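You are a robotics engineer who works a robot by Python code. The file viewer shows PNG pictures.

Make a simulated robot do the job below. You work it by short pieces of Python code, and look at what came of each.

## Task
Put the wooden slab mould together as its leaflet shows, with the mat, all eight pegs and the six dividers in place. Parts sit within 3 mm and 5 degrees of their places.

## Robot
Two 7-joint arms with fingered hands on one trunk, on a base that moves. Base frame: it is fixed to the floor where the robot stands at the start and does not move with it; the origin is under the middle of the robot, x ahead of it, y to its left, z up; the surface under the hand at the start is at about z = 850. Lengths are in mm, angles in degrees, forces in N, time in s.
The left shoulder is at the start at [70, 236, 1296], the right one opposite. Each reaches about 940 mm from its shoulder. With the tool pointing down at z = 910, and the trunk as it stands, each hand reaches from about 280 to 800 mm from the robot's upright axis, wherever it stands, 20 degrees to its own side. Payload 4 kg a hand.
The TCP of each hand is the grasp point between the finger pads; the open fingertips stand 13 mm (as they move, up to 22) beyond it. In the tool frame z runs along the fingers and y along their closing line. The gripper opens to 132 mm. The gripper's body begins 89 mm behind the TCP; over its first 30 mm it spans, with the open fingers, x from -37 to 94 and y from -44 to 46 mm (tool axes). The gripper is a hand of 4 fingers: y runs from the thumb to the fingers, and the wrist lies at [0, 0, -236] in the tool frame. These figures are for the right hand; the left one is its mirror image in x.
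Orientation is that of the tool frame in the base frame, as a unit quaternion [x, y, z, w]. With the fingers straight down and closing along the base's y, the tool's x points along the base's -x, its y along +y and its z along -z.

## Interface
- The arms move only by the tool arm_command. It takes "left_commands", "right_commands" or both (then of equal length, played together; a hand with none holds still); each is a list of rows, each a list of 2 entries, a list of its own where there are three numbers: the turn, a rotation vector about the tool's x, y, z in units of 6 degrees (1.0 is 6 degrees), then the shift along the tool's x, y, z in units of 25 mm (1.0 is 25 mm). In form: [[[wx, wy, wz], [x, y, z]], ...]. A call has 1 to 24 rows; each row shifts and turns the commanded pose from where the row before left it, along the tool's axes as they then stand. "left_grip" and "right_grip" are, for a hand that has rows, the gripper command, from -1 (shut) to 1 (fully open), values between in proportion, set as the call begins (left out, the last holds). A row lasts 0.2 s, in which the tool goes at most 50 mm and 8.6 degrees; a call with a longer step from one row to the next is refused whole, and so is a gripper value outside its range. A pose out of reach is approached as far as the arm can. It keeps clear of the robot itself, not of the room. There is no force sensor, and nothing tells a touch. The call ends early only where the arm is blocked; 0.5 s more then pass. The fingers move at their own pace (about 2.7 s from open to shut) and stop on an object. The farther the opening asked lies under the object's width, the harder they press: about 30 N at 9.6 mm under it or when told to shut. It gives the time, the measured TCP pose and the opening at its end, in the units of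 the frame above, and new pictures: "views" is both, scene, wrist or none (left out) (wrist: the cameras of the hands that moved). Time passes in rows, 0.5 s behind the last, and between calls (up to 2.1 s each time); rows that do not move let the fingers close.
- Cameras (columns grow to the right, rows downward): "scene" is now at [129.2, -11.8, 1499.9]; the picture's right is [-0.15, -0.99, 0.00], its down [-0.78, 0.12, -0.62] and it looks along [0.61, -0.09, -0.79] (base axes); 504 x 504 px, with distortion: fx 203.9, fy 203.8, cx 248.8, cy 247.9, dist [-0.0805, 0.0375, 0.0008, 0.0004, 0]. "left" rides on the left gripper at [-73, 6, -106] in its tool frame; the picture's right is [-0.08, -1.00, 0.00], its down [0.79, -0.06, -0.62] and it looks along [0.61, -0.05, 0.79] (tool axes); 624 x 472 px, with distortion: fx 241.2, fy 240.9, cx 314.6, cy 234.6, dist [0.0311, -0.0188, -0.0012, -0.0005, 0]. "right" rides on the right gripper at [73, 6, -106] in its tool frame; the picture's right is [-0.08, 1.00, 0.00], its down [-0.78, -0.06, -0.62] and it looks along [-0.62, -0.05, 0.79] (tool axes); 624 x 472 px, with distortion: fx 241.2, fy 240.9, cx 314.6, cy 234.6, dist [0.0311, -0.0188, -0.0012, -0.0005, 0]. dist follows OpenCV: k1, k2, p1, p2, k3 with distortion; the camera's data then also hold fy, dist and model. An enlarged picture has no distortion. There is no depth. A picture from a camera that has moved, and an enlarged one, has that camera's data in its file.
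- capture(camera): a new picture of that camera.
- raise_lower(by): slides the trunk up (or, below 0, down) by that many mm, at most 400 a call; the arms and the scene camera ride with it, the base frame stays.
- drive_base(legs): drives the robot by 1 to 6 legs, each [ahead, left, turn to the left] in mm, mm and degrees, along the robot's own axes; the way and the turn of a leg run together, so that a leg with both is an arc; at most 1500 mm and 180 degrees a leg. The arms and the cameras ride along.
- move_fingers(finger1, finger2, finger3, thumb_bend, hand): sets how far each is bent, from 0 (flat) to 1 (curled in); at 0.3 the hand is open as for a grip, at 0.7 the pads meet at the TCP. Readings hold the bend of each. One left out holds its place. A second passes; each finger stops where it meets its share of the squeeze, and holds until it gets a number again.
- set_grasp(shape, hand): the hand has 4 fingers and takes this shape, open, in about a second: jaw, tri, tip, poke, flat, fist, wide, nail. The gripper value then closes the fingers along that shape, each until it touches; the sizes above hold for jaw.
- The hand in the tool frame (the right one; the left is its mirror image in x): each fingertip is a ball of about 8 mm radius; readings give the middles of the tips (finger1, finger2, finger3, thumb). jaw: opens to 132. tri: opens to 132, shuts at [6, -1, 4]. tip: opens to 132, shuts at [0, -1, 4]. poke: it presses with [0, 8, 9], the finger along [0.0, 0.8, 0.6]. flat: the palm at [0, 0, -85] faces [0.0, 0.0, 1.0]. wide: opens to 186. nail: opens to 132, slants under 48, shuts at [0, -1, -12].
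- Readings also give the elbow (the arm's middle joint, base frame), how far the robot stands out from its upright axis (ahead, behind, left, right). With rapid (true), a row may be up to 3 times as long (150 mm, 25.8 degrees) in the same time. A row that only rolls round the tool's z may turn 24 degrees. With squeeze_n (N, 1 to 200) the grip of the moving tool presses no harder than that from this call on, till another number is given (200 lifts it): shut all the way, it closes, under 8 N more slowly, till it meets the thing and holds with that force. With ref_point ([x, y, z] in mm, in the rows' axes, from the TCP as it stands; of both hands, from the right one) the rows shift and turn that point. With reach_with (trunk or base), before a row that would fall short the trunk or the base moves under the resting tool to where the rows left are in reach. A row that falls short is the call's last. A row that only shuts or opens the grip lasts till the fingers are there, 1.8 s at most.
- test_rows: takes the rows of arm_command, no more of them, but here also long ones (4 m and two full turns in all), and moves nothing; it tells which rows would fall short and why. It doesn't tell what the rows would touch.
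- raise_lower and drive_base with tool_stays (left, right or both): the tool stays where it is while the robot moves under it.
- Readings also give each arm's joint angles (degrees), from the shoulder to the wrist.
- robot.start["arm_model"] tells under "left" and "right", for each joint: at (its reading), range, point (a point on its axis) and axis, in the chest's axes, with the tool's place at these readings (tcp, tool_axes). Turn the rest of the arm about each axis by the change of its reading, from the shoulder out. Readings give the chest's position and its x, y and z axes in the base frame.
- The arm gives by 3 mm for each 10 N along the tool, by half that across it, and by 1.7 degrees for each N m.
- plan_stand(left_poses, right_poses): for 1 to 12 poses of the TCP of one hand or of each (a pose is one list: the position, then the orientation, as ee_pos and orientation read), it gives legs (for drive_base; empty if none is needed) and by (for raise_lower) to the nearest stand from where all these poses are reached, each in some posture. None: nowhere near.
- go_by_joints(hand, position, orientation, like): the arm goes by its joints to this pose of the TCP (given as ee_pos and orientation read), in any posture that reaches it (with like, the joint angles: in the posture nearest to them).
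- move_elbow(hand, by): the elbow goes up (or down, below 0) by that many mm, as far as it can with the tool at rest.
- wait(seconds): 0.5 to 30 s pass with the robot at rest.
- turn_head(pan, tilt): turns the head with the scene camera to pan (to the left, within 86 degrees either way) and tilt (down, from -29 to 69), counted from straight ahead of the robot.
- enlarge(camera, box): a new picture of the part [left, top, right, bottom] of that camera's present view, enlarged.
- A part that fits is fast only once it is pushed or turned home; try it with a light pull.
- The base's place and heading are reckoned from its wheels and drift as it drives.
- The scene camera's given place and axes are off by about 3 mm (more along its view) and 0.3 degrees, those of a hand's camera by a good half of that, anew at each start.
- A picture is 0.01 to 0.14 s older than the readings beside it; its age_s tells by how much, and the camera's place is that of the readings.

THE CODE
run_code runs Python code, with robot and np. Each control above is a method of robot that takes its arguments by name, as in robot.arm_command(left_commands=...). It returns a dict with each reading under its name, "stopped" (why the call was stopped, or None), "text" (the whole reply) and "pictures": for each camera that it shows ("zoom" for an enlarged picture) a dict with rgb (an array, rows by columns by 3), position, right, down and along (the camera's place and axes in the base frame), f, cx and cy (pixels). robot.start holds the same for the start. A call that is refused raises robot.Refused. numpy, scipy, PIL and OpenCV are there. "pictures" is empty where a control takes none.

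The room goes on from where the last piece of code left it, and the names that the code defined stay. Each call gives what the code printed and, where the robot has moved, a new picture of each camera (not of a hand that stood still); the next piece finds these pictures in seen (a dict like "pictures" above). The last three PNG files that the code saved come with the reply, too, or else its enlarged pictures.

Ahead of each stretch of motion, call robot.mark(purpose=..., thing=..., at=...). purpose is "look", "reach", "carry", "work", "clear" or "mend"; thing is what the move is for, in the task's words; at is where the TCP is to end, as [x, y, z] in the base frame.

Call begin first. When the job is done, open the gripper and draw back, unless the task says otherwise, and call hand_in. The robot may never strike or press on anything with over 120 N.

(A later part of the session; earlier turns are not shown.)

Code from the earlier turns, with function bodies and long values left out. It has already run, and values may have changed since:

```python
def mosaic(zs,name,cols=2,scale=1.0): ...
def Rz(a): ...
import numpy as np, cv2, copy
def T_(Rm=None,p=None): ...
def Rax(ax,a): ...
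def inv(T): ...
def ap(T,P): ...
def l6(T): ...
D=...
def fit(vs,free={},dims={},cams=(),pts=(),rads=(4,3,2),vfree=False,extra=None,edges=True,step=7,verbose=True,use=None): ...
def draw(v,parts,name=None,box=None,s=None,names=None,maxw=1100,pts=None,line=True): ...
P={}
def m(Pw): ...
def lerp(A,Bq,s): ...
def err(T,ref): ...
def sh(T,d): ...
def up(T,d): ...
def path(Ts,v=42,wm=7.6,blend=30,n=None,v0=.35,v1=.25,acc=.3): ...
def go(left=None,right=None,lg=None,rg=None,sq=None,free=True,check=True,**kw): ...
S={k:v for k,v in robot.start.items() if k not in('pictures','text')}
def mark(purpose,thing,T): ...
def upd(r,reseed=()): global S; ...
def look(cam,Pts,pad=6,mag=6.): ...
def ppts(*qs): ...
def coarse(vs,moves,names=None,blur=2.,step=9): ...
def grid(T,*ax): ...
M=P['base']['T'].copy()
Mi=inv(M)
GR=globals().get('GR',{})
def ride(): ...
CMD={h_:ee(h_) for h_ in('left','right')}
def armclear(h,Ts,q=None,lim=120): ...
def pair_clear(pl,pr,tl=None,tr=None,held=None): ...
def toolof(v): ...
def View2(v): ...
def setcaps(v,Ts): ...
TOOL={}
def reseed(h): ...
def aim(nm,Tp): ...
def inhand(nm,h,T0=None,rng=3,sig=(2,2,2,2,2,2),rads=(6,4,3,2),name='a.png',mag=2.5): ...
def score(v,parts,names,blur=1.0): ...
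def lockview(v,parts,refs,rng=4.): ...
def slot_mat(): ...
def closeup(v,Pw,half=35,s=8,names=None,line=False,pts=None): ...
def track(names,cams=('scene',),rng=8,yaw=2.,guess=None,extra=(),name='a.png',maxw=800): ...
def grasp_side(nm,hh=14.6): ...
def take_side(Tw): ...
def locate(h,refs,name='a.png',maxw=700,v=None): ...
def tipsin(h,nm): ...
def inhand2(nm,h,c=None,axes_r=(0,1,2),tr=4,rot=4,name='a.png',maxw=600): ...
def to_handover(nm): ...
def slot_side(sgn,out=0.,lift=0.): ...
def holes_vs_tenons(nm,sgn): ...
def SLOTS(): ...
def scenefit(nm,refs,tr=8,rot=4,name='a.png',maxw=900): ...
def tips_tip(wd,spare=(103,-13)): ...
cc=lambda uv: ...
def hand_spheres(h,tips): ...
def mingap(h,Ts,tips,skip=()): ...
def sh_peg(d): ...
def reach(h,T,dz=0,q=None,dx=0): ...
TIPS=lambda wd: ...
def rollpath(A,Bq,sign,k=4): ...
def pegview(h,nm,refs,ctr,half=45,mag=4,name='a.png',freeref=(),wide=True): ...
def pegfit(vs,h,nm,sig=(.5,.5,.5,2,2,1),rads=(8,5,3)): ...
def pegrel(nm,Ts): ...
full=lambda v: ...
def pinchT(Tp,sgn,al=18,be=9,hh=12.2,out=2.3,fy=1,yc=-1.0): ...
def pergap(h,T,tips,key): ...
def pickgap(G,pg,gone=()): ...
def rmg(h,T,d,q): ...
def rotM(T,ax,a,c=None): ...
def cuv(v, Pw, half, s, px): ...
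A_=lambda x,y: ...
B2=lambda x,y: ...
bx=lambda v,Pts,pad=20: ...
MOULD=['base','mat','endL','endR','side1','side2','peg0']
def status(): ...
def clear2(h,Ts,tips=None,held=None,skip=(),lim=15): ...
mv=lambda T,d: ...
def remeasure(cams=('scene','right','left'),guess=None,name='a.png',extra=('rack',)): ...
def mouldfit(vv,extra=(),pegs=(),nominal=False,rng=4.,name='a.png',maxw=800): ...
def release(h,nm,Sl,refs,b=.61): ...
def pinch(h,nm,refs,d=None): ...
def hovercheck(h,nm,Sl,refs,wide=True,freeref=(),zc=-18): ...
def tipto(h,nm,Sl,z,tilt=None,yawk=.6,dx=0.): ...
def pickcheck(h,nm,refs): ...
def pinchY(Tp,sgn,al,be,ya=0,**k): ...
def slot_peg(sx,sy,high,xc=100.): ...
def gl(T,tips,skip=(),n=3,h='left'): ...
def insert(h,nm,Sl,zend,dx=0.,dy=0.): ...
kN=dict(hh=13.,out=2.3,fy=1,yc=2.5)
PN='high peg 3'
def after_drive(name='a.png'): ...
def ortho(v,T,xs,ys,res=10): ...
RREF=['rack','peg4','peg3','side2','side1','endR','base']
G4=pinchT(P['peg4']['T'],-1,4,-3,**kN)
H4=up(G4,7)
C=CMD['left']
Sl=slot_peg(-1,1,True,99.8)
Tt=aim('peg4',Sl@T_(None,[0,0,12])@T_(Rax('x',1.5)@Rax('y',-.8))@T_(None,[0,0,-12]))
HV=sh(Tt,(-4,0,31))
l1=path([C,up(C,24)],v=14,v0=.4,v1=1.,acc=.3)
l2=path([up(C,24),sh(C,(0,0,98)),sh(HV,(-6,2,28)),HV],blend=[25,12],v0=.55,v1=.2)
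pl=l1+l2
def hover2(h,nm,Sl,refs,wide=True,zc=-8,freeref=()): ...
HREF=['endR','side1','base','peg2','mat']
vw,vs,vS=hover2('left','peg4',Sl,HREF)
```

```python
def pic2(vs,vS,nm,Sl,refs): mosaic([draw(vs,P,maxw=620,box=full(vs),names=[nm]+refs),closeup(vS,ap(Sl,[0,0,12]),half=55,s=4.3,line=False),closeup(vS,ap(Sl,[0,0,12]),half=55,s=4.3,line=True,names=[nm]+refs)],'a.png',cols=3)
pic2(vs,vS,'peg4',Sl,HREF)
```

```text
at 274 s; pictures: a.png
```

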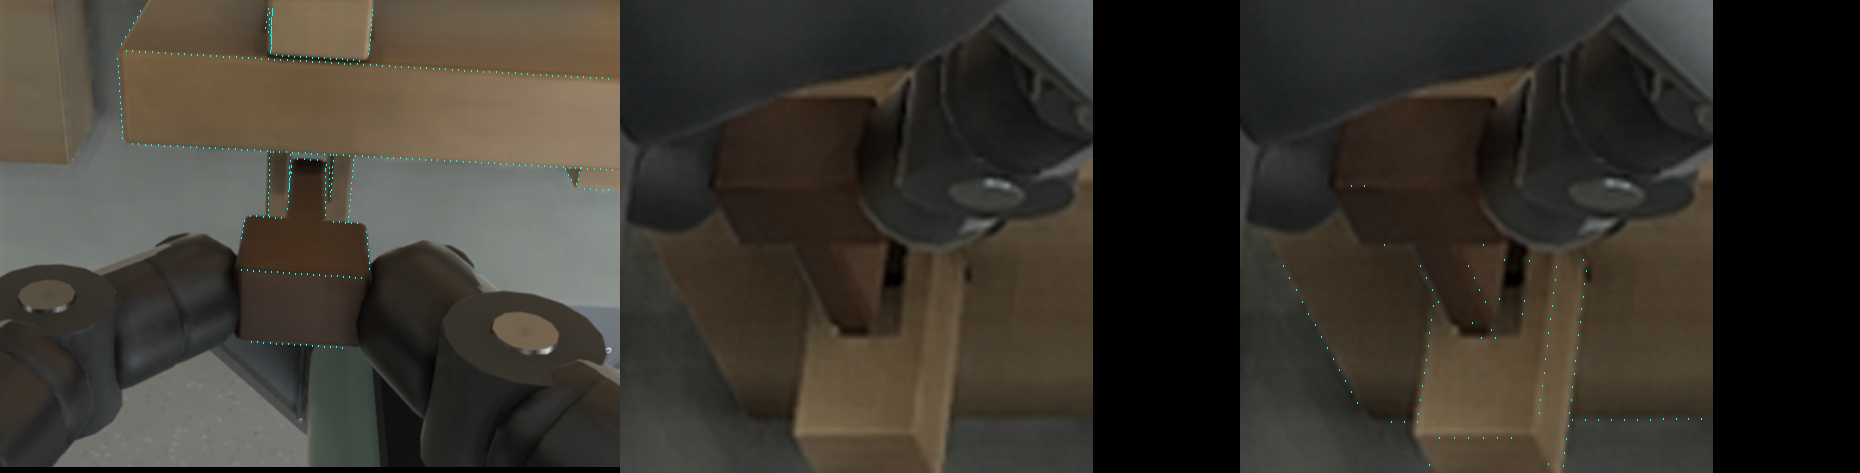

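```python
reseed('left'); d=inv(Sl)@P['peg4']['T']; tip=ap(d,[0,0,-D['psl']]); T1=sh(CMD['left'],(-tip[0]-.2,-tip[1],2.8-tip[2]))
pl=path([CMD['left'],T1],v=6,n=2); clear2('left',pl,held='peg4'); go(left=pl,free=False)
vw,vs,vS=hover2('left','peg4',Sl,HREF,wide=False); pic2(vs,vS,'peg4',Sl,HREF)
```

```text
left 3 rows: p-side1 3.0 | p-side1 1.8 | p-side1 1.2
left M-pos [-139.8  124.2   85.8] w 103.1 q [107, 31, -118, 136, -67, -6, -80] elbow [-124.  378.  513.] | off (M axes) [-0.58  0.62  2.18  0.08  0.07 -0.13]
edges 952 median |r| 0.57 px
left dv [-0.08 -0.18  0.28  0.05  0.01 -0.04] tool-cmd [-0.62  0.85  0.79  0.03  0.04  0.03]
edges 1958 median |r| 0.51 px
  peg4 moved [-0.01 -0.06 -0.07 -0.35 -0.22 -0.06] sd [0.11 0.05 0.24 0.2  0.33 0.34]
tips in peg4 [[20.5, 97.6, 34.3], [-1.7, 14.9, 12.7], [-25.2, 100.1, 35.8], [-2.1, -15.4, 14.3]]
peg4 head [-0.67  1.16 27.02] tip [-0.77  0.65  3.53] rot [-1.24  0.25 -0.53]
tool-cmd [-0.64  0.85  0.75  0.02  0.03  0.03]
at 274 s; pictures: scene, left, a.png
```

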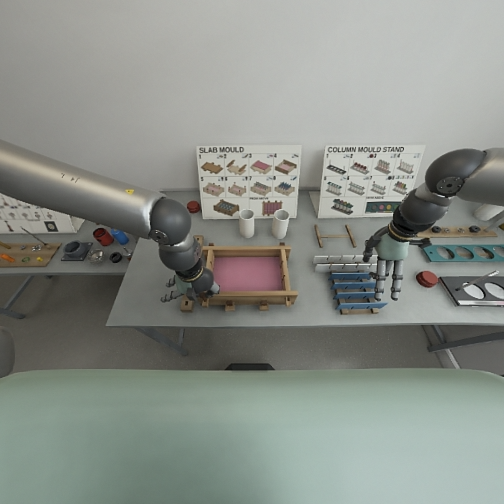

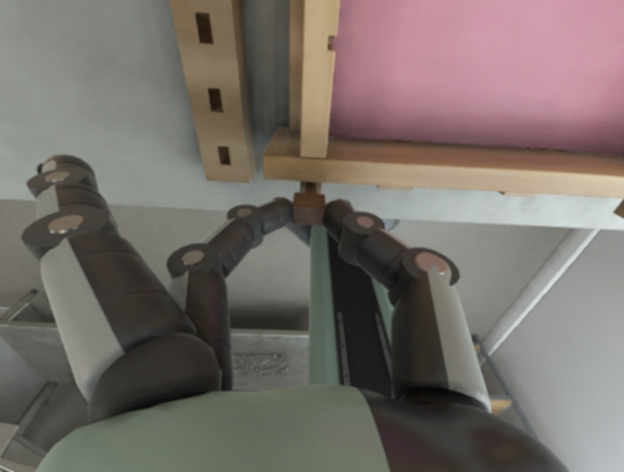

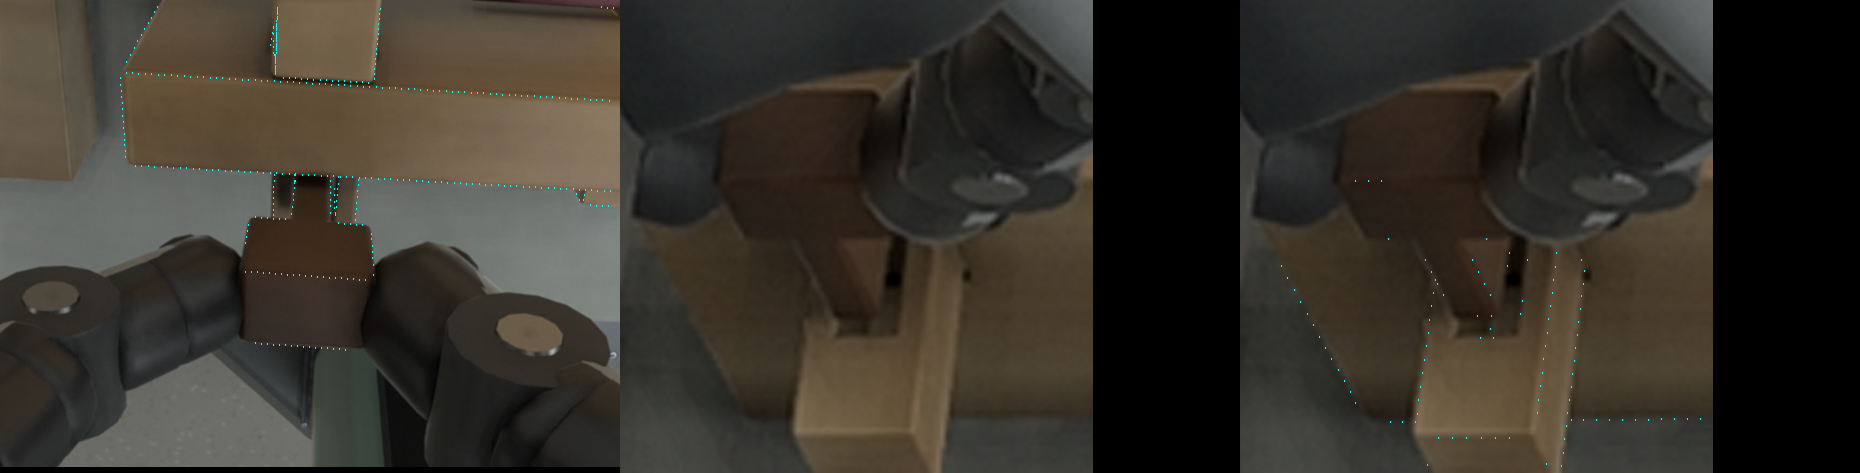

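```python
pl=insert('left','peg4',Sl,6.,dx=0.,dy=-.1); go(left=pl,free=False)
vw,vs,vS=hover2('left','peg4',Sl,HREF,wide=False,zc=4); pic2(vs,vS,'peg4',Sl,HREF)
```

```text
left M-pos [-138.7  124.9   63.7] w 103.1 q [104, 30, -119, 134, -66, -9, -82] elbow [-115.  377.  496.] | off (M axes) [-0.26  2.27  1.1   0.08  0.07 -0.13]
edges 963 median |r| 1.08 px
left dv [-0.8   0.82  0.82 -0.08  0.11  0.01] tool-cmd [-0.51  0.58  1.36 -0.13  0.13 -0.03]
edges 1871 median |r| 0.68 px
  peg4 moved [ 0.08  0.15 -0.16  0.57 -0.52  0.38] sd [0.18 0.14 0.25 0.75 0.64 0.59]
tips in peg4 [[21.4, 97.7, 33.2], [-1.6, 15.0, 12.7], [-24.2, 100.6, 35.1], [-2.2, -15.3, 14.6]]
peg4 head [ 0.33 -0.06  6.44] tip [  0.4   -0.4  -17.05] rot [-0.82 -0.17 -0.21]
tool-cmd [-0.52  0.64  1.34 -0.19  0.12 -0.07]
at 276 s; pictures: scene, left, a.png
```

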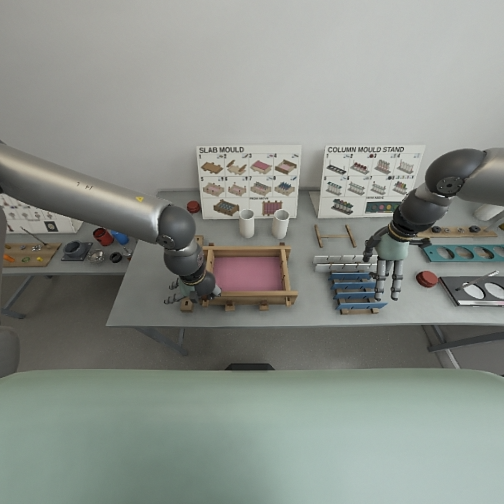

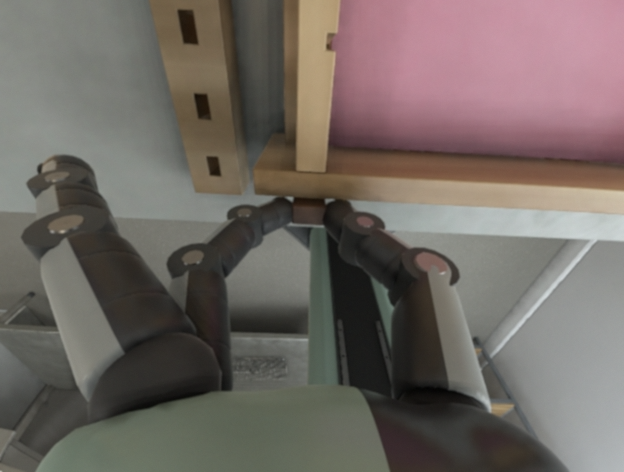

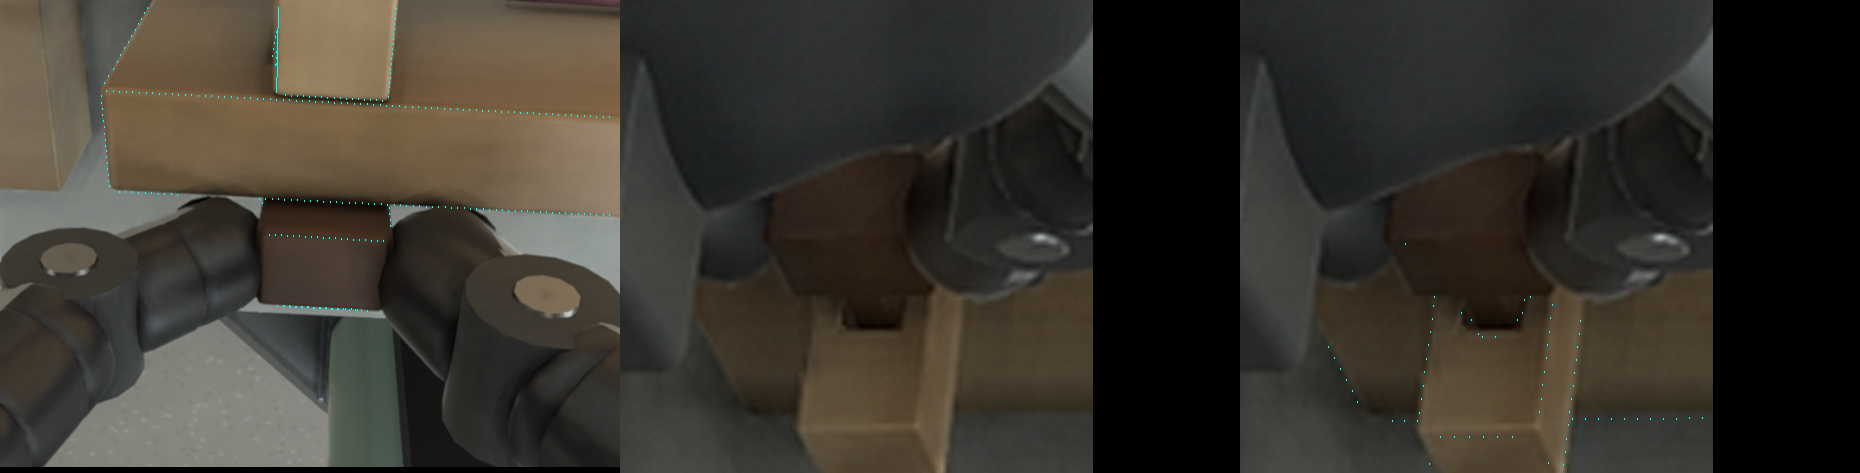

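```python
mark('clear',PN,CMD['left']); upd(robot.move_fingers(finger2=.61,thumb_bend=.61,hand='left')); print(S['left_fingertips'])
del GR['peg4']; P['peg4']['T']=slot_peg(-1,1,True,100.2); MOULD.append('peg4')
vS=look('scene',ap(Sl,[[0,0,0],[0,0,50],[-25,0,-20]]),pad=10); View2(vS); vl=look('left',np.atleast_2d(ap(Sl,[0,0,12])),pad=45,mag=4); View2(vl); vl['dv']=vw['dv']
mosaic([draw(vl,P,maxw=620,box=full(vl),names=['peg4','side1','endR']),closeup(vS,ap(Sl,[0,0,12]),half=55,s=4.3,line=False)],'a.png')
```

```text
[[-22.8, 102.7, -12.9], [-0.2, 22.6, 5.5], [22.7, 105.2, -17.1], [0.4, -24.9, 4.5]]
at 277 s; pictures: scene, left, a.png
```

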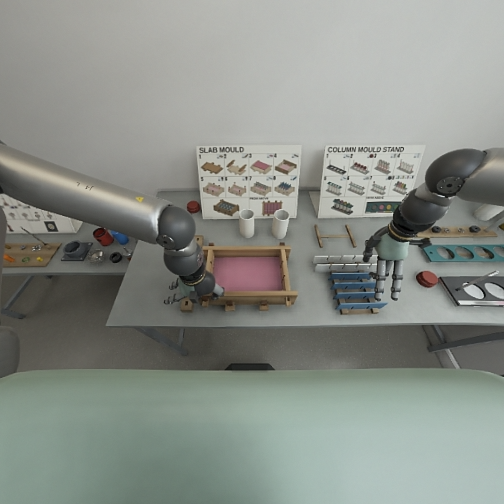

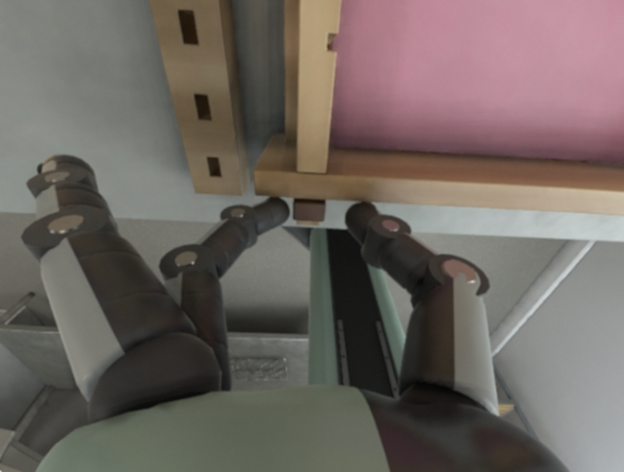

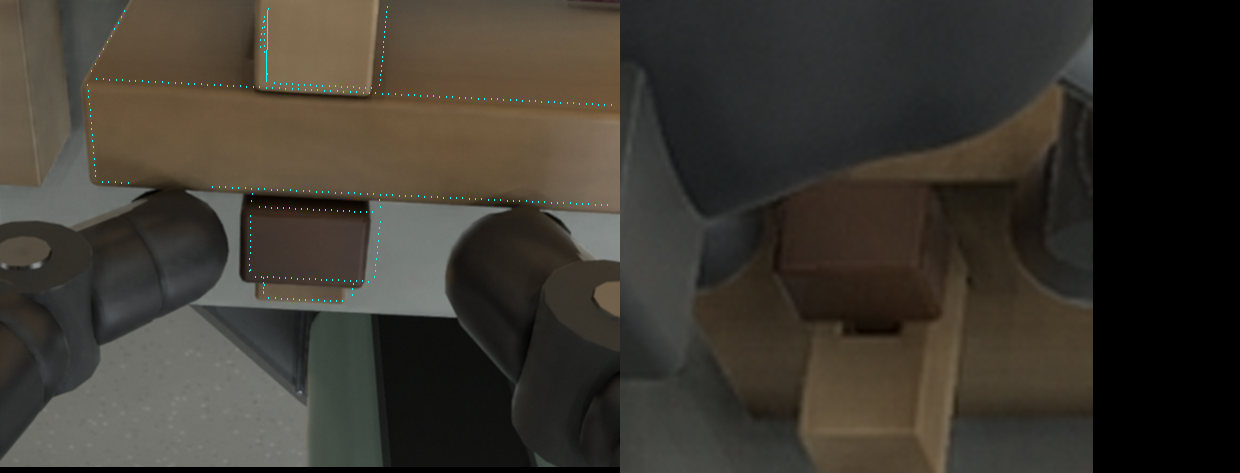

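```python
reseed('left'); C=CMD['left']; G3=pinchT(P['peg3']['T'],-1,5,-3,hh=13.,out=2.8,fy=1,yc=2.); H3=up(G3,8)
pl=path([C,sh(C,(-3,0,20)),sh(lerp(C,H3,.12),(-10,0,40)),sh(H3,(-15,2,62)),sh(H3,(0,1,28)),H3],blend=[8,16,20,10],v0=.25,v1=.15,acc=.27); clear2('left',pl,lim=20); armclear('left',pl)
PN='high peg 4'; mark('reach',PN,G3); go(left=pl,free=False)
RREF=['rack','peg3','side1','endR','base']; pickcheck('left','peg3',RREF); print(S['left_fingertips'],gl(TOOL['left'],S['left_fingertips']))
```

```text
left 9 rows: side1 2.4 | peg4 11.3 | - | - | - | - | peg3 18.3 | peg3 6.2 | peg3 3.9
left arm gaps: [] end q [  99.   42. -120.  113.  -60.   -7. -112.] miss 0.0
left M-pos [-25.4 196.8  25.6] w 116.2 q [100, 42, -123, 114, -59, -7, -111] elbow [-149.  435.  471.] | off (M axes) [-0.64  1.72 -1.26  0.37 -0.11 -0.17]
edges 1329 median |r| 0.49 px
  peg3 moved [-0.48  0.05  0.    0.04 -0.13  0.41] sd [0.09 0.05 0.05 0.17 0.19 0.3 ]
left dv [ 0.46 -0.11  1.    0.04  0.21 -0.08] tool-cmd [-1.14  0.21 -1.32  0.3  -0.02  0.15]
tips in peg3 [[20.8, 101.2, 34.1], [-1.8, 20.7, 17.6], [-24.8, 104.7, 34.3], [-2.9, -26.6, 22.0]]
[-22.87 196.9    1.42   0.01  -0.19   1.37]
a.png box 0 0 scale 0.962
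[[-22.8, 102.7, -12.9], [-0.2, 22.6, 5.5], [22.7, 105.2, -17.1], [-0.3, -24.9, 3.4]] [('peg3', 4.0), ('endR', 7.3), ('rack', 9.8)]
at 280 s; pictures: scene, left, a.png
```

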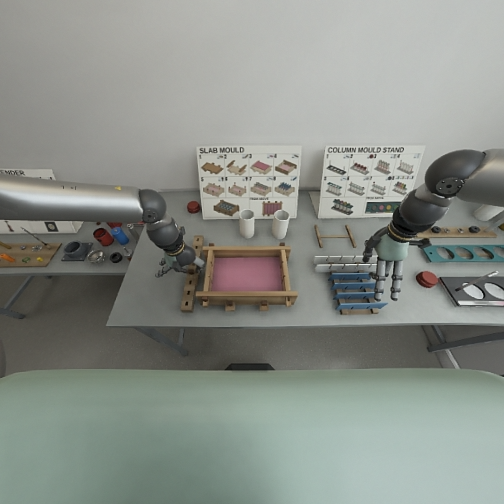

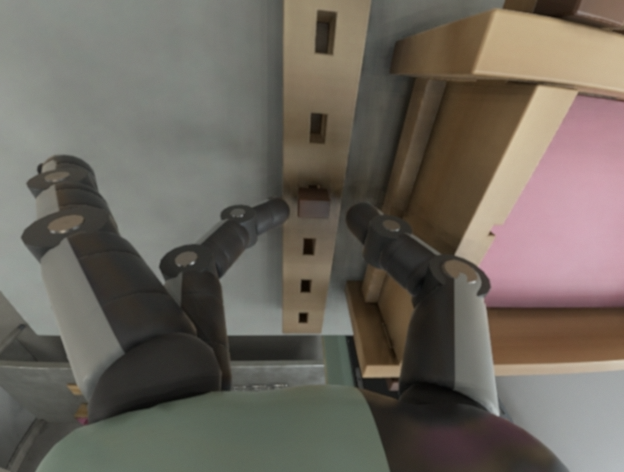

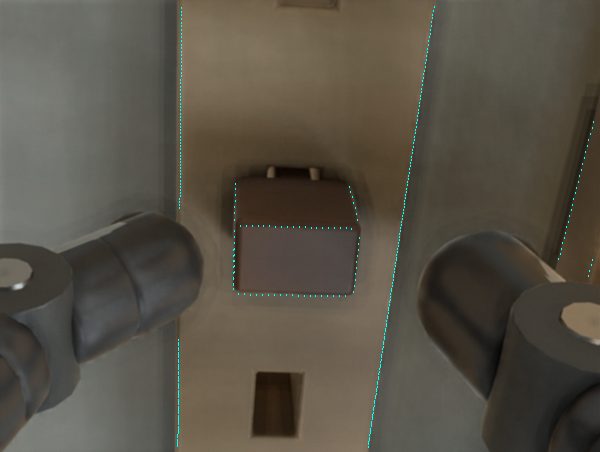

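```python
P['peg3']['T']=M@T_(Rz(.3),[-22.8,196.9,1.4])
go(left=[sh(CMD['left'],(-.6,0,-4)),sh(CMD['left'],(-.8,0,-6.7))],free=False); pinch('left','peg3',RREF)
```

```text
left M-pos [-25.8 196.   20.5] w 116.2 q [100, 42, -123, 114, -58, -7, -111] elbow [-147.  437.  465.] | off (M axes) [-0.2   0.94  0.34  0.37 -0.11 -0.17]
[[-22.8, 102.7, -12.9], [1.0, 18.3, 5.2], [22.7, 105.2, -17.1], [-0.1, -12.8, 4.0]]
edges 1168 median |r| 0.46 px
left dv [ 1.79 -0.2   1.82 -0.16  0.05  0.13] tool-cmd [-0.49 -0.29 -0.15  0.25  0.09 -0.04]
edges 78 median |r| 0.69 px
  peg3 moved [ 0.99  1.19 -0.14  2.98 -0.98  0.2 ] sd [0.13 0.06 0.18 0.29 0.39 0.51]
tips in peg3 [[18.8, 101.1, 23.1], [-4.4, 15.4, 11.9], [-26.9, 104.1, 23.9], [-3.7, -15.4, 16.3]]
[-21.81 198.09   1.26   2.98  -0.97   0.5 ]
a.png box 0 0 scale 0.962
at 282 s; pictures: scene, left, a.png
```

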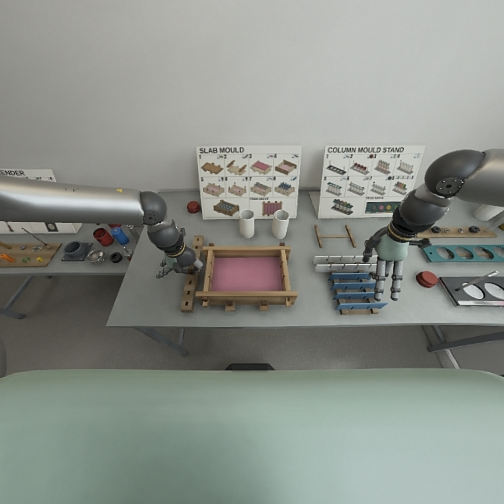

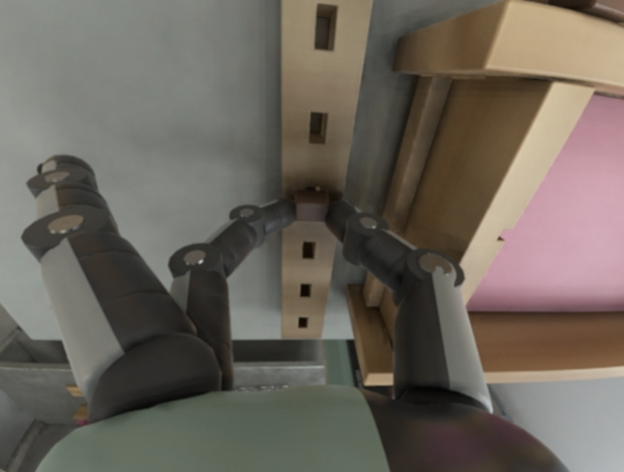

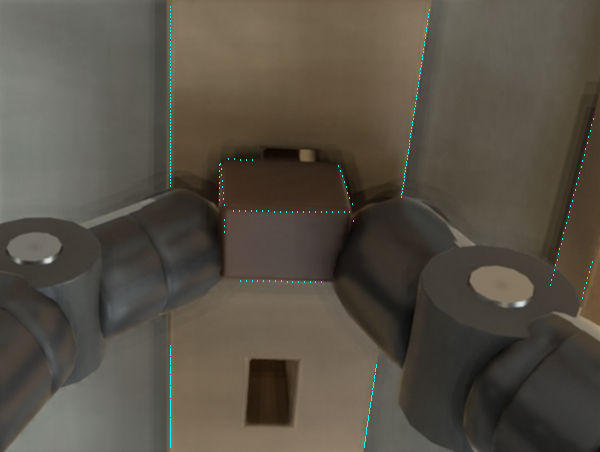

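```python
vw,vs=pegview('left','peg3',['rack','endR','base'],ap(P['peg3']['T'],[0,0,10]),half=28,mag=6)
P['peg3']['T']=M@T_(None,[-22.,197.6,1.4]); a=np.arange(-2,2.1,.25); P['peg3']['T']=coarse([(vs,P)],grid(P['peg3']['T'],a,a,0,0,0,0),['peg3'],blur=2,step=6)@P['peg3']['T']
vs['caps']=None; fit([(vs,P)],[(P['peg3'],[.8,.7,.15,1.5,1.,1.5])],rads=(5,4,3),use=['peg3'],step=5); tipsin('left','peg3'); print(l6(Mi@P['peg3']['T']))
c=ap(P['peg3']['T'],[0,0,12]); tipw=ap(TOOL['left'],S['left_fingertips'])[[1,3]]
mosaic([g_:=np.clip(255*(closeup(vs,c,half=190,s=2,pts=tipw,line=l,names=['peg3'])/255.)**.6,0,255).astype('uint8') for l in (False,True)],'a.png')
```

```text
edges 851 median |r| 0.56 px
left dv [0.97 1.88 2.61 0.33 0.33 0.01] tool-cmd [-1.7  -0.16 -0.24  0.13 -0.4   0.24]
edges 161 median |r| 0.73 px
  peg3 moved [ 0.79  0.37 -0.02  0.55 -2.61  0.93] sd [0.08 0.05 0.12 0.24 0.26 0.25]
tips in peg3 [[19.2, 100.3, 26.6], [-4.6, 15.1, 12.5], [-26.4, 103.4, 28.4], [-3.8, -15.8, 15.6]]
[-22.46 197.97   1.38   0.55  -2.61   0.93]
at 282 s; pictures: a.png
```

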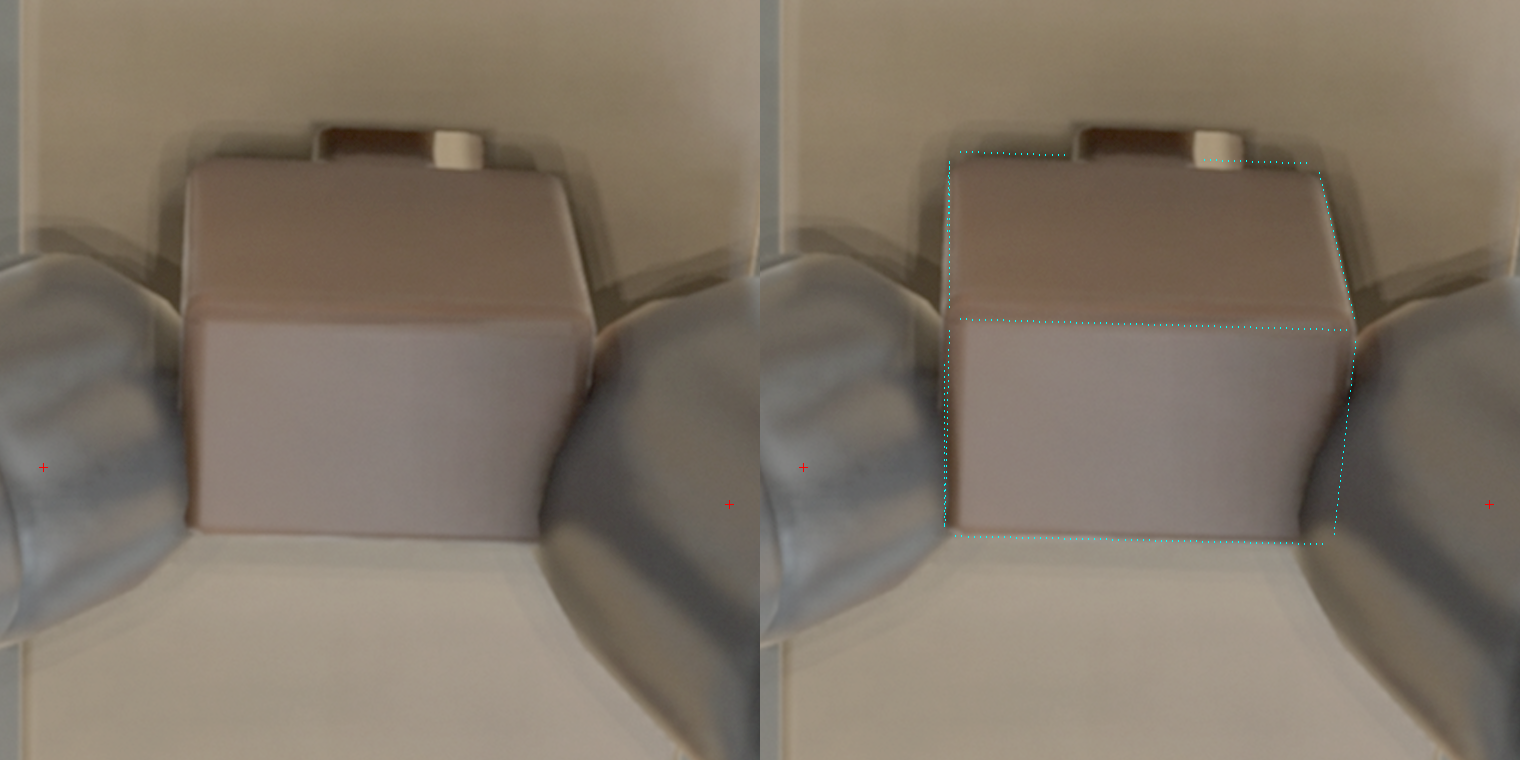

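```python
GR['peg3']=('left',inv(TOOL['left'])@P['peg3']['T']); reseed('left'); C=CMD['left']
mark('carry',PN,up(C,16)); go(left=[up(C,4),up(C,11),up(C,16)],free=False); ride(); print(S['left_fingertips'])
vw,vs=pegview('left','peg3',['rack','endR','base'],ap(P['peg3']['T'],[0,0,5]),half=35,mag=5); pegfit(vs,'left','peg3',sig=(.6,1,.6,2,2,1)); print(l6(Mi@P['peg3']['T']))
draw(vs,P,'a.png',maxw=700,box=full(vs),names=['peg3','rack']);
```

```text
left M-pos [-25.7 196.5  36.5] w 103.9 q [102, 42, -122, 115, -60, -6, -110] elbow [-155.  438.  474.] | off (M axes) [ 1.6   1.63  0.59  0.24  0.3  -0.4 ]
[[-22.8, 102.7, -12.9], [0.8, 19.0, 6.5], [22.7, 105.2, -17.1], [1.1, -12.1, 3.8]]
edges 842 median |r| 0.45 px
left dv [ 0.21 -0.96  0.52 -0.21 -0.06  0.03] tool-cmd [ 2.07 -0.37 -0.26  0.21  0.57 -0.32]
edges 117 median |r| 0.71 px
  peg3 moved [-0.77  0.4  -1.01 -0.99  1.48 -0.6 ] sd [0.12 0.04 0.26 0.16 0.25 0.33]
tips in peg3 [[18.2, 99.6, 29.8], [-4.0, 15.1, 12.3], [-27.5, 102.2, 30.5], [-4.5, -15.9, 16.3]]
[-21.29 198.05  16.05  -0.23  -0.57  -0.  ]
a.png box 0 0 scale 1.122
at 283 s; pictures: scene, left, a.png
```

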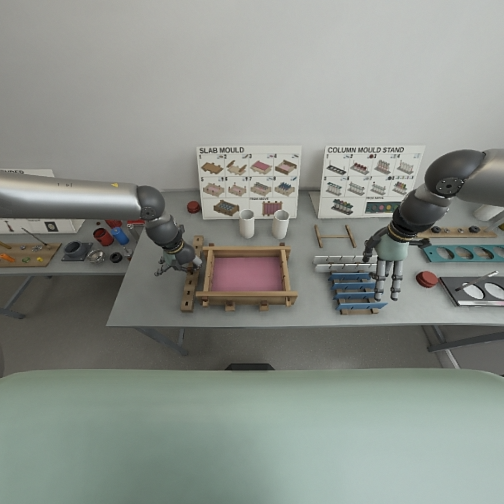

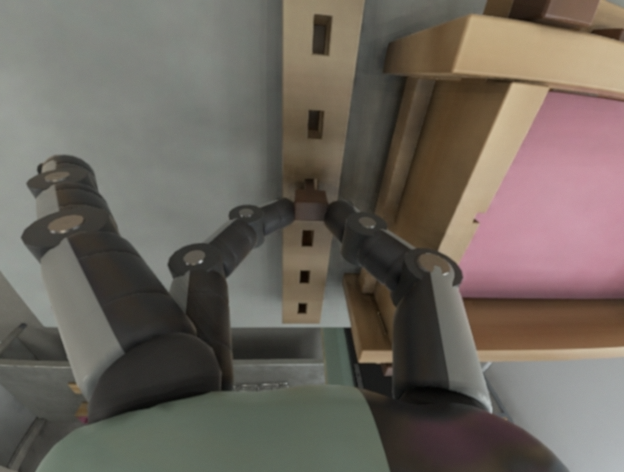

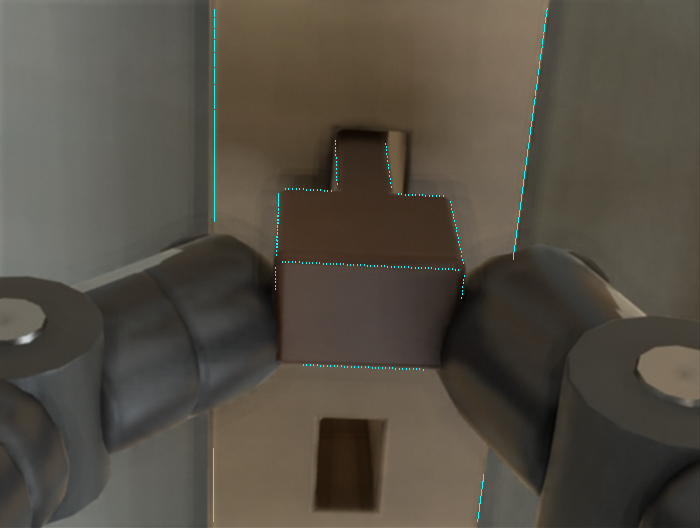

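```python
C=CMD['left']; mark('mend',PN,up(C,-16))
go(left=[up(C,-6),up(C,-12),up(C,-15)],free=False); del GR['peg3']
upd(robot.move_fingers(finger2=.62,thumb_bend=.63,hand='left')); print(S['left_fingertips'])
P['peg3']['T']=M@T_(None,[-21.6,197.4,1.4]); RREF=['rack','peg3','endR','base']
vw,vs=pegview('left','peg3',['rack','endR','base'],ap(P['peg3']['T'],[0,0,8]),half=40,mag=5)
a=np.arange(-2,2.1,.25); P['peg3']['T']=coarse([(vs,P)],grid(P['peg3']['T'],a,a,0,0,0,0),['peg3'],blur=2,step=6)@P['peg3']['T']
fit([(vs,P)],[(P['peg3'],[.8,.7,.05,.2,.2,1.5])],rads=(5,4,3),use=['peg3'],step=5); tipsin('left','peg3'); print(l6(Mi@P['peg3']['T']),gl(TOOL['left'],S['left_fingertips']))
draw(vs,P,'a.png',maxw=700,box=full(vs),names=['peg3','rack']);
```

```text
left M-pos [-24.6 195.5  21.3] w 103.9 q [100, 42, -123, 114, -58, -7, -111] elbow [-150.  439.  466.] | off (M axes) [ 2.71  0.62  0.39  0.24  0.3  -0.4 ]
[[-22.8, 102.7, -12.9], [0.1, 20.5, 6.9], [22.7, 105.2, -17.1], [-0.6, -21.9, 3.4]]
edges 955 median |r| 0.51 px
left dv [ 0.17  0.42  0.84  0.08  0.28 -0.09] tool-cmd [ 0.36  0.14  0.03  0.11  0.28 -0.05]
edges 110 median |r| 1.02 px
  peg3 moved [ 0.18 -0.02  0.02 -0.05 -0.13  1.  ] sd [0.07 0.05 0.05 0.18 0.19 0.36]
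tips in peg3 [[19.3, 100.2, 29.5], [-3.0, 17.3, 11.7], [-26.3, 103.3, 29.6], [-3.2, -24.8, 17.3]]
[-23.17 197.88   1.42  -0.05  -0.13   1.  ] [('peg3', 0.5), ('rack', 3.6), ('endR', 6.7)]
a.png box 0 0 scale 1.122
at 285 s; pictures: scene, left, a.png
```

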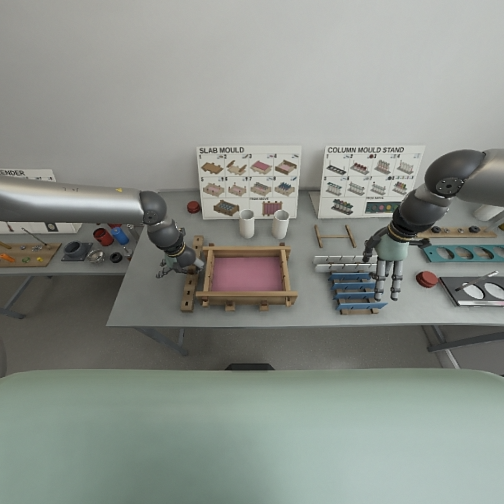

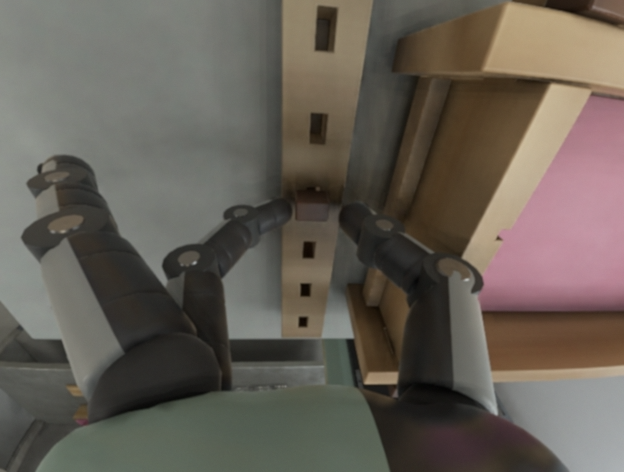

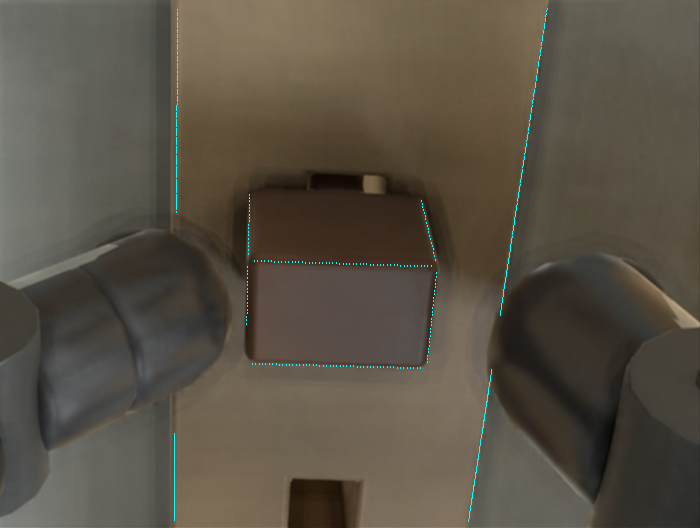

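```python
C=CMD['left']; T1=rotM(sh(C,(1.6,.8,-1.8)),'x',1.7); print(gl(TOOL['left']@inv(C)@T1,S['left_fingertips']))
go(left=[lerp(C,T1,.6),T1],free=False); P['peg3']['T']=M@T_(None,[-23.1,197.9,1.4]); pinch('left','peg3',RREF)
```

```text
[('peg3', 1.5), ('rack', 2.6), ('endR', 4.2)]
left M-pos [-24.  196.9  19.8] w 112.4 q [100, 40, -123, 113, -60, -8, -110] elbow [-143.  430.  467.] | off (M axes) [ 1.66  1.24  0.69  0.16  0.23 -0.31]
[[-22.8, 102.7, -12.9], [-0.3, 18.7, 5.3], [22.7, 105.2, -17.1], [0.9, -11.9, 3.1]]
edges 956 median |r| 0.48 px
left dv [-0.48  2.02  1.23  0.23  0.48  0.06] tool-cmd [-0.1  -0.64 -0.15 -0.32 -0.05 -0.1 ]
edges 62 median |r| 0.85 px
  peg3 moved [-0.26  0.24 -0.07 -1.7  -0.97 -0.52] sd [0.13 0.14 0.19 0.79 0.39 0.7 ]
tips in peg3 [[18.5, 99.2, 32.6], [-1.6, 15.1, 12.4], [-27.2, 101.2, 33.3], [-2.6, -15.5, 14.4]]
[-23.36 198.14   1.33  -1.7   -0.97  -0.52]
a.png box 0 0 scale 0.962
at 286 s; pictures: scene, left, a.png
```

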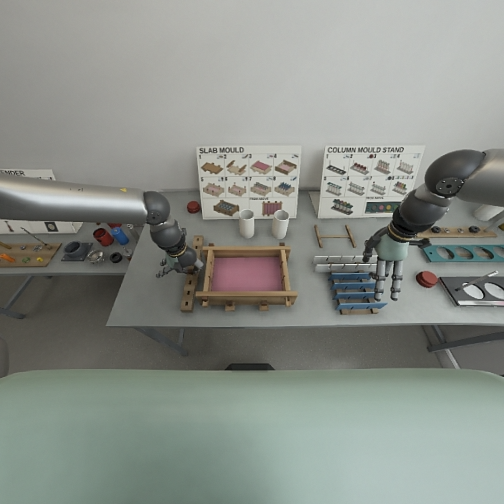

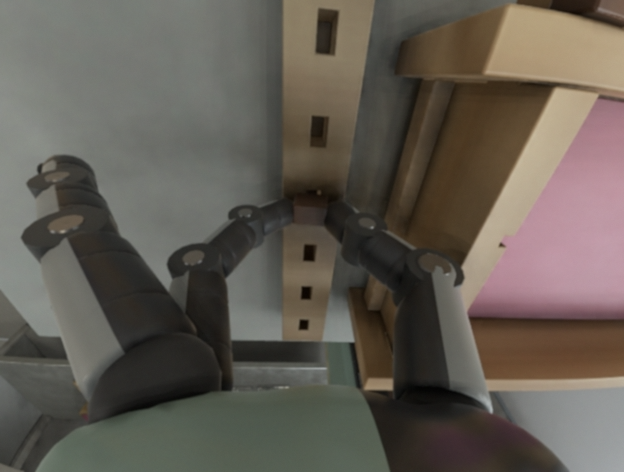

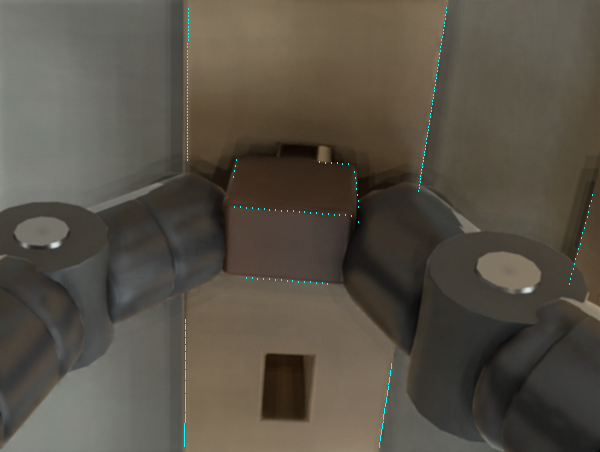

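```python
TL=TOOL['left'].copy(); vv=remeasure(cams=('scene','right')); mouldfit(vv,pegs=['peg0','peg2','peg4'],rng=1.5,name=None); TOOL['left']=TL
reseed('left'); C=CMD['left']
Sl=slot_peg(-1,-1,True,99.6); Sl[:3,:3]=P['base']['T'][:3,:3]; Tt=aim('peg3',Sl@T_(None,[0,0,12])@T_(Rax('x',.5)@Rax('y',-.6))@T_(None,[0,0,-12])); HV=sh(Tt,(-4,0,31))
l1=path([C,up(C,24)],v=14,v0=.4,v1=1.,acc=.3)
l2=path([up(C,24),sh(C,(0,0,100)),sh(HV,(-6,6,30)),HV],blend=[25,12],v0=.55,v1=.2)
pl=l1+l2; clear2('left',pl,held='peg3',lim=25); armclear('left',pl); pair_clear(pl,[CMD['right']])
mark('carry',PN,HV); go(left=pl,free=False)
HREF=['endL','side1','base','peg0','mat']; vw,vs,vS=hover2('left','peg3',Sl,HREF); pic2(vs,vS,'peg3',Sl,HREF)
```

```text
right [-0.38 -0.1  -0.9  -0.01  0.04  0.14]
base [-36.47  -0.19  -0.01  -0.01  -0.02  -0.  ]
  endL [-0.45  0.86  0.12  0.71 -0.06  0.06]
  endR [-0.35  0.33  0.08  0.42  0.13  0.02]
  mat [-0.    0.24  0.   -0.    0.   -0.03]
  side2 [ 1.49  0.44 -0.07 -0.01 -0.53  0.01]
  side1 [-1.13  0.59 -0.11  0.11 -0.12 -0.1 ]
  peg0 [-101.31  -55.12    0.51    0.93   -1.07   -0.19]
  peg2 [-101.66   54.82   -0.19   -0.09    2.26    0.69]
  peg4 [-100.33  127.97   38.97    0.46   -0.07   -1.42]
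left 16 rows: p-rack -13.9 | p-rack -13.2 | p-rack -8.4 | p-rack 5.7 | - | - | p-endR 24.6 | p-endR 24.6 | - | - | p-side1 24.2 | p-side1 23.5 | p-side1 22.4 | p-side1 16.0 | p-side1 5.6 | p-side1 4.0
left arm gaps: [] end q [ 108.  -14. -111.  103.  -65.    7.  -63.] miss 0.0
hand-hand [454, 454, 455, 457, 455, 425, 387, 350, 312, 274, 237, 202, 168, 144, 140, 140]
left M-pos [-142.5 -129.6   86.9] w 103.1 q [106, -14, -109, 103, -68, 6, -64] elbow [-108.  114.  514.] | off (M axes) [ 0.23  1.87 -0.37  0.52  0.38 -0.05]
edges 1007 median |r| 0.52 px
left dv [-0.29 -1.56  0.36 -0.04  0.18 -0.14] tool-cmd [ 1.01  0.42 -0.82  0.42  0.45  0.09]
edges 2031 median |r| 0.44 px
  peg3 moved [ 0.23 -0.08  0.22  0.01  0.45  0.37] sd [0.11 0.04 0.24 0.11 0.14 0.28]
tips in peg3 [[18.6, 97.2, 36.7], [-1.8, 14.2, 12.8], [-27.1, 99.5, 37.1], [-2.7, -15.4, 13.7]]
peg3 head [-2.77  1.08 30.44] tip [-2.89  0.47  6.95] rot [-1.48  0.31  0.45]
tool-cmd [ 1.01  0.42 -0.8   0.46  0.45  0.07]
at 291 s; pictures: scene, left, a.png
```

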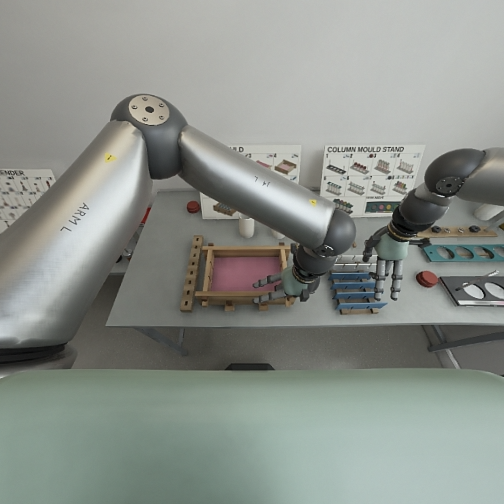

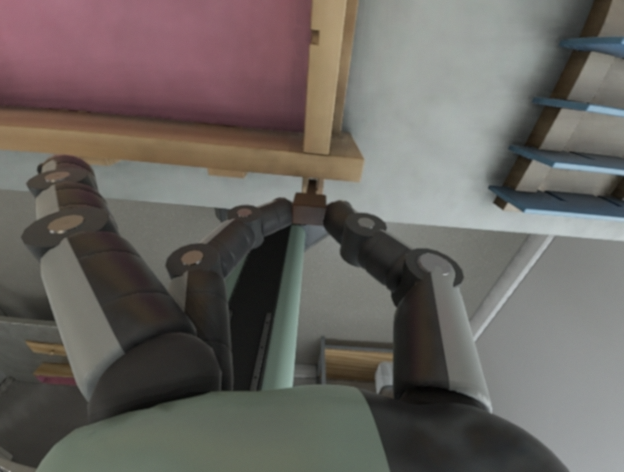

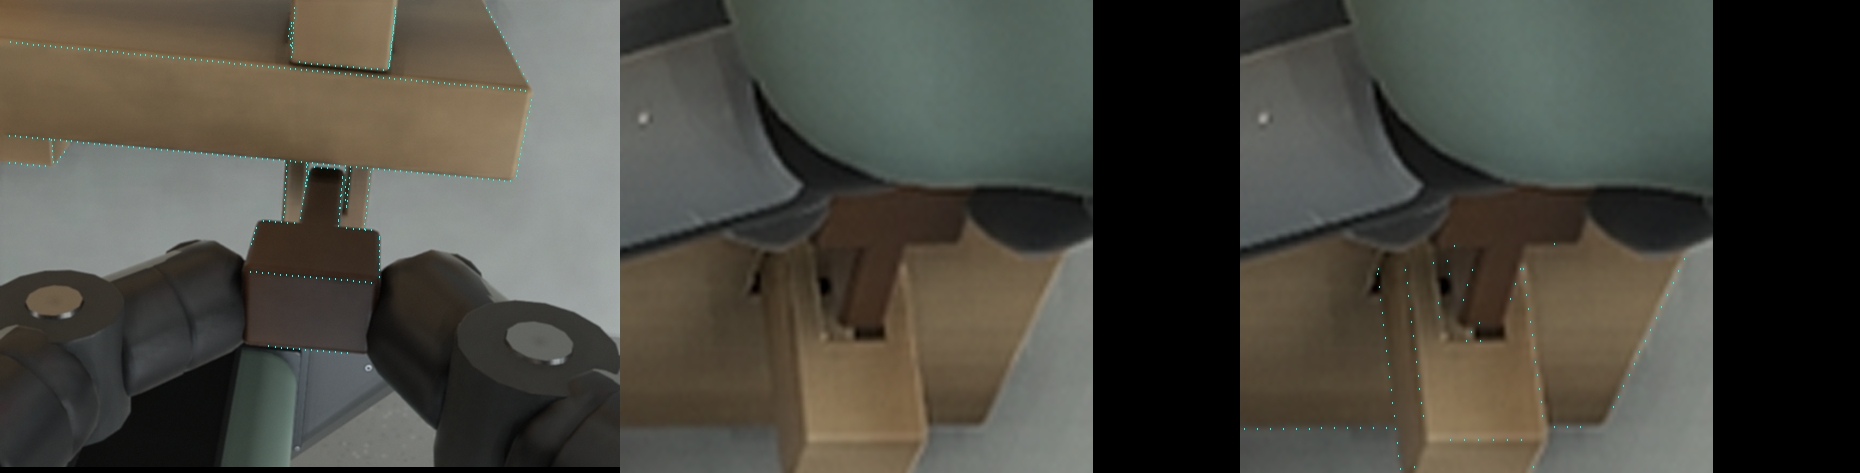

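```python
reseed('left'); d=inv(Sl)@P['peg3']['T']; tip=ap(d,[0,0,-D['psl']]); T1=sh(CMD['left'],(-tip[0]-.2,-tip[1]-.2,2.6-tip[2]))
pl=path([CMD['left'],T1],v=6,n=2); clear2('left',pl,held='peg3'); go(left=pl,free=False)
vw,vs,vS=hover2('left','peg3',Sl,HREF,wide=False); pic2(vs,vS,'peg3',Sl,HREF)
```

```text
left 3 rows: p-side1 2.2 | p-side1 1.1 | p-side1 0.5
left M-pos [-139.9 -131.7   81.8] w 103.1 q [105, -14, -110, 102, -67, 6, -64] elbow [-108.  113.  514.] | off (M axes) [-0.84  0.07 -0.32  0.06 -0.07 -0.12]
edges 983 median |r| 0.49 px
left dv [-0.34 -1.74 -0.18 -0.03  0.33 -0.07] tool-cmd [ 0.12  0.19 -0.73 -0.1  -0.02  0.09]
edges 1971 median |r| 0.41 px
  peg3 moved [-0.11  0.01 -0.04  0.19  0.32  0.15] sd [0.1  0.04 0.22 0.13 0.25 0.28]
tips in peg3 [[18.8, 97.3, 36.5], [-1.7, 14.2, 12.7], [-26.9, 99.7, 36.6], [-2.7, -15.4, 13.7]]
peg3 head [-0.07  0.58 25.32] tip [-0.31  0.01  1.83] rot [-1.39  0.6   0.68]
tool-cmd [ 0.11  0.17 -0.76 -0.09 -0.02  0.09]
at 292 s; pictures: scene, left, a.png
```

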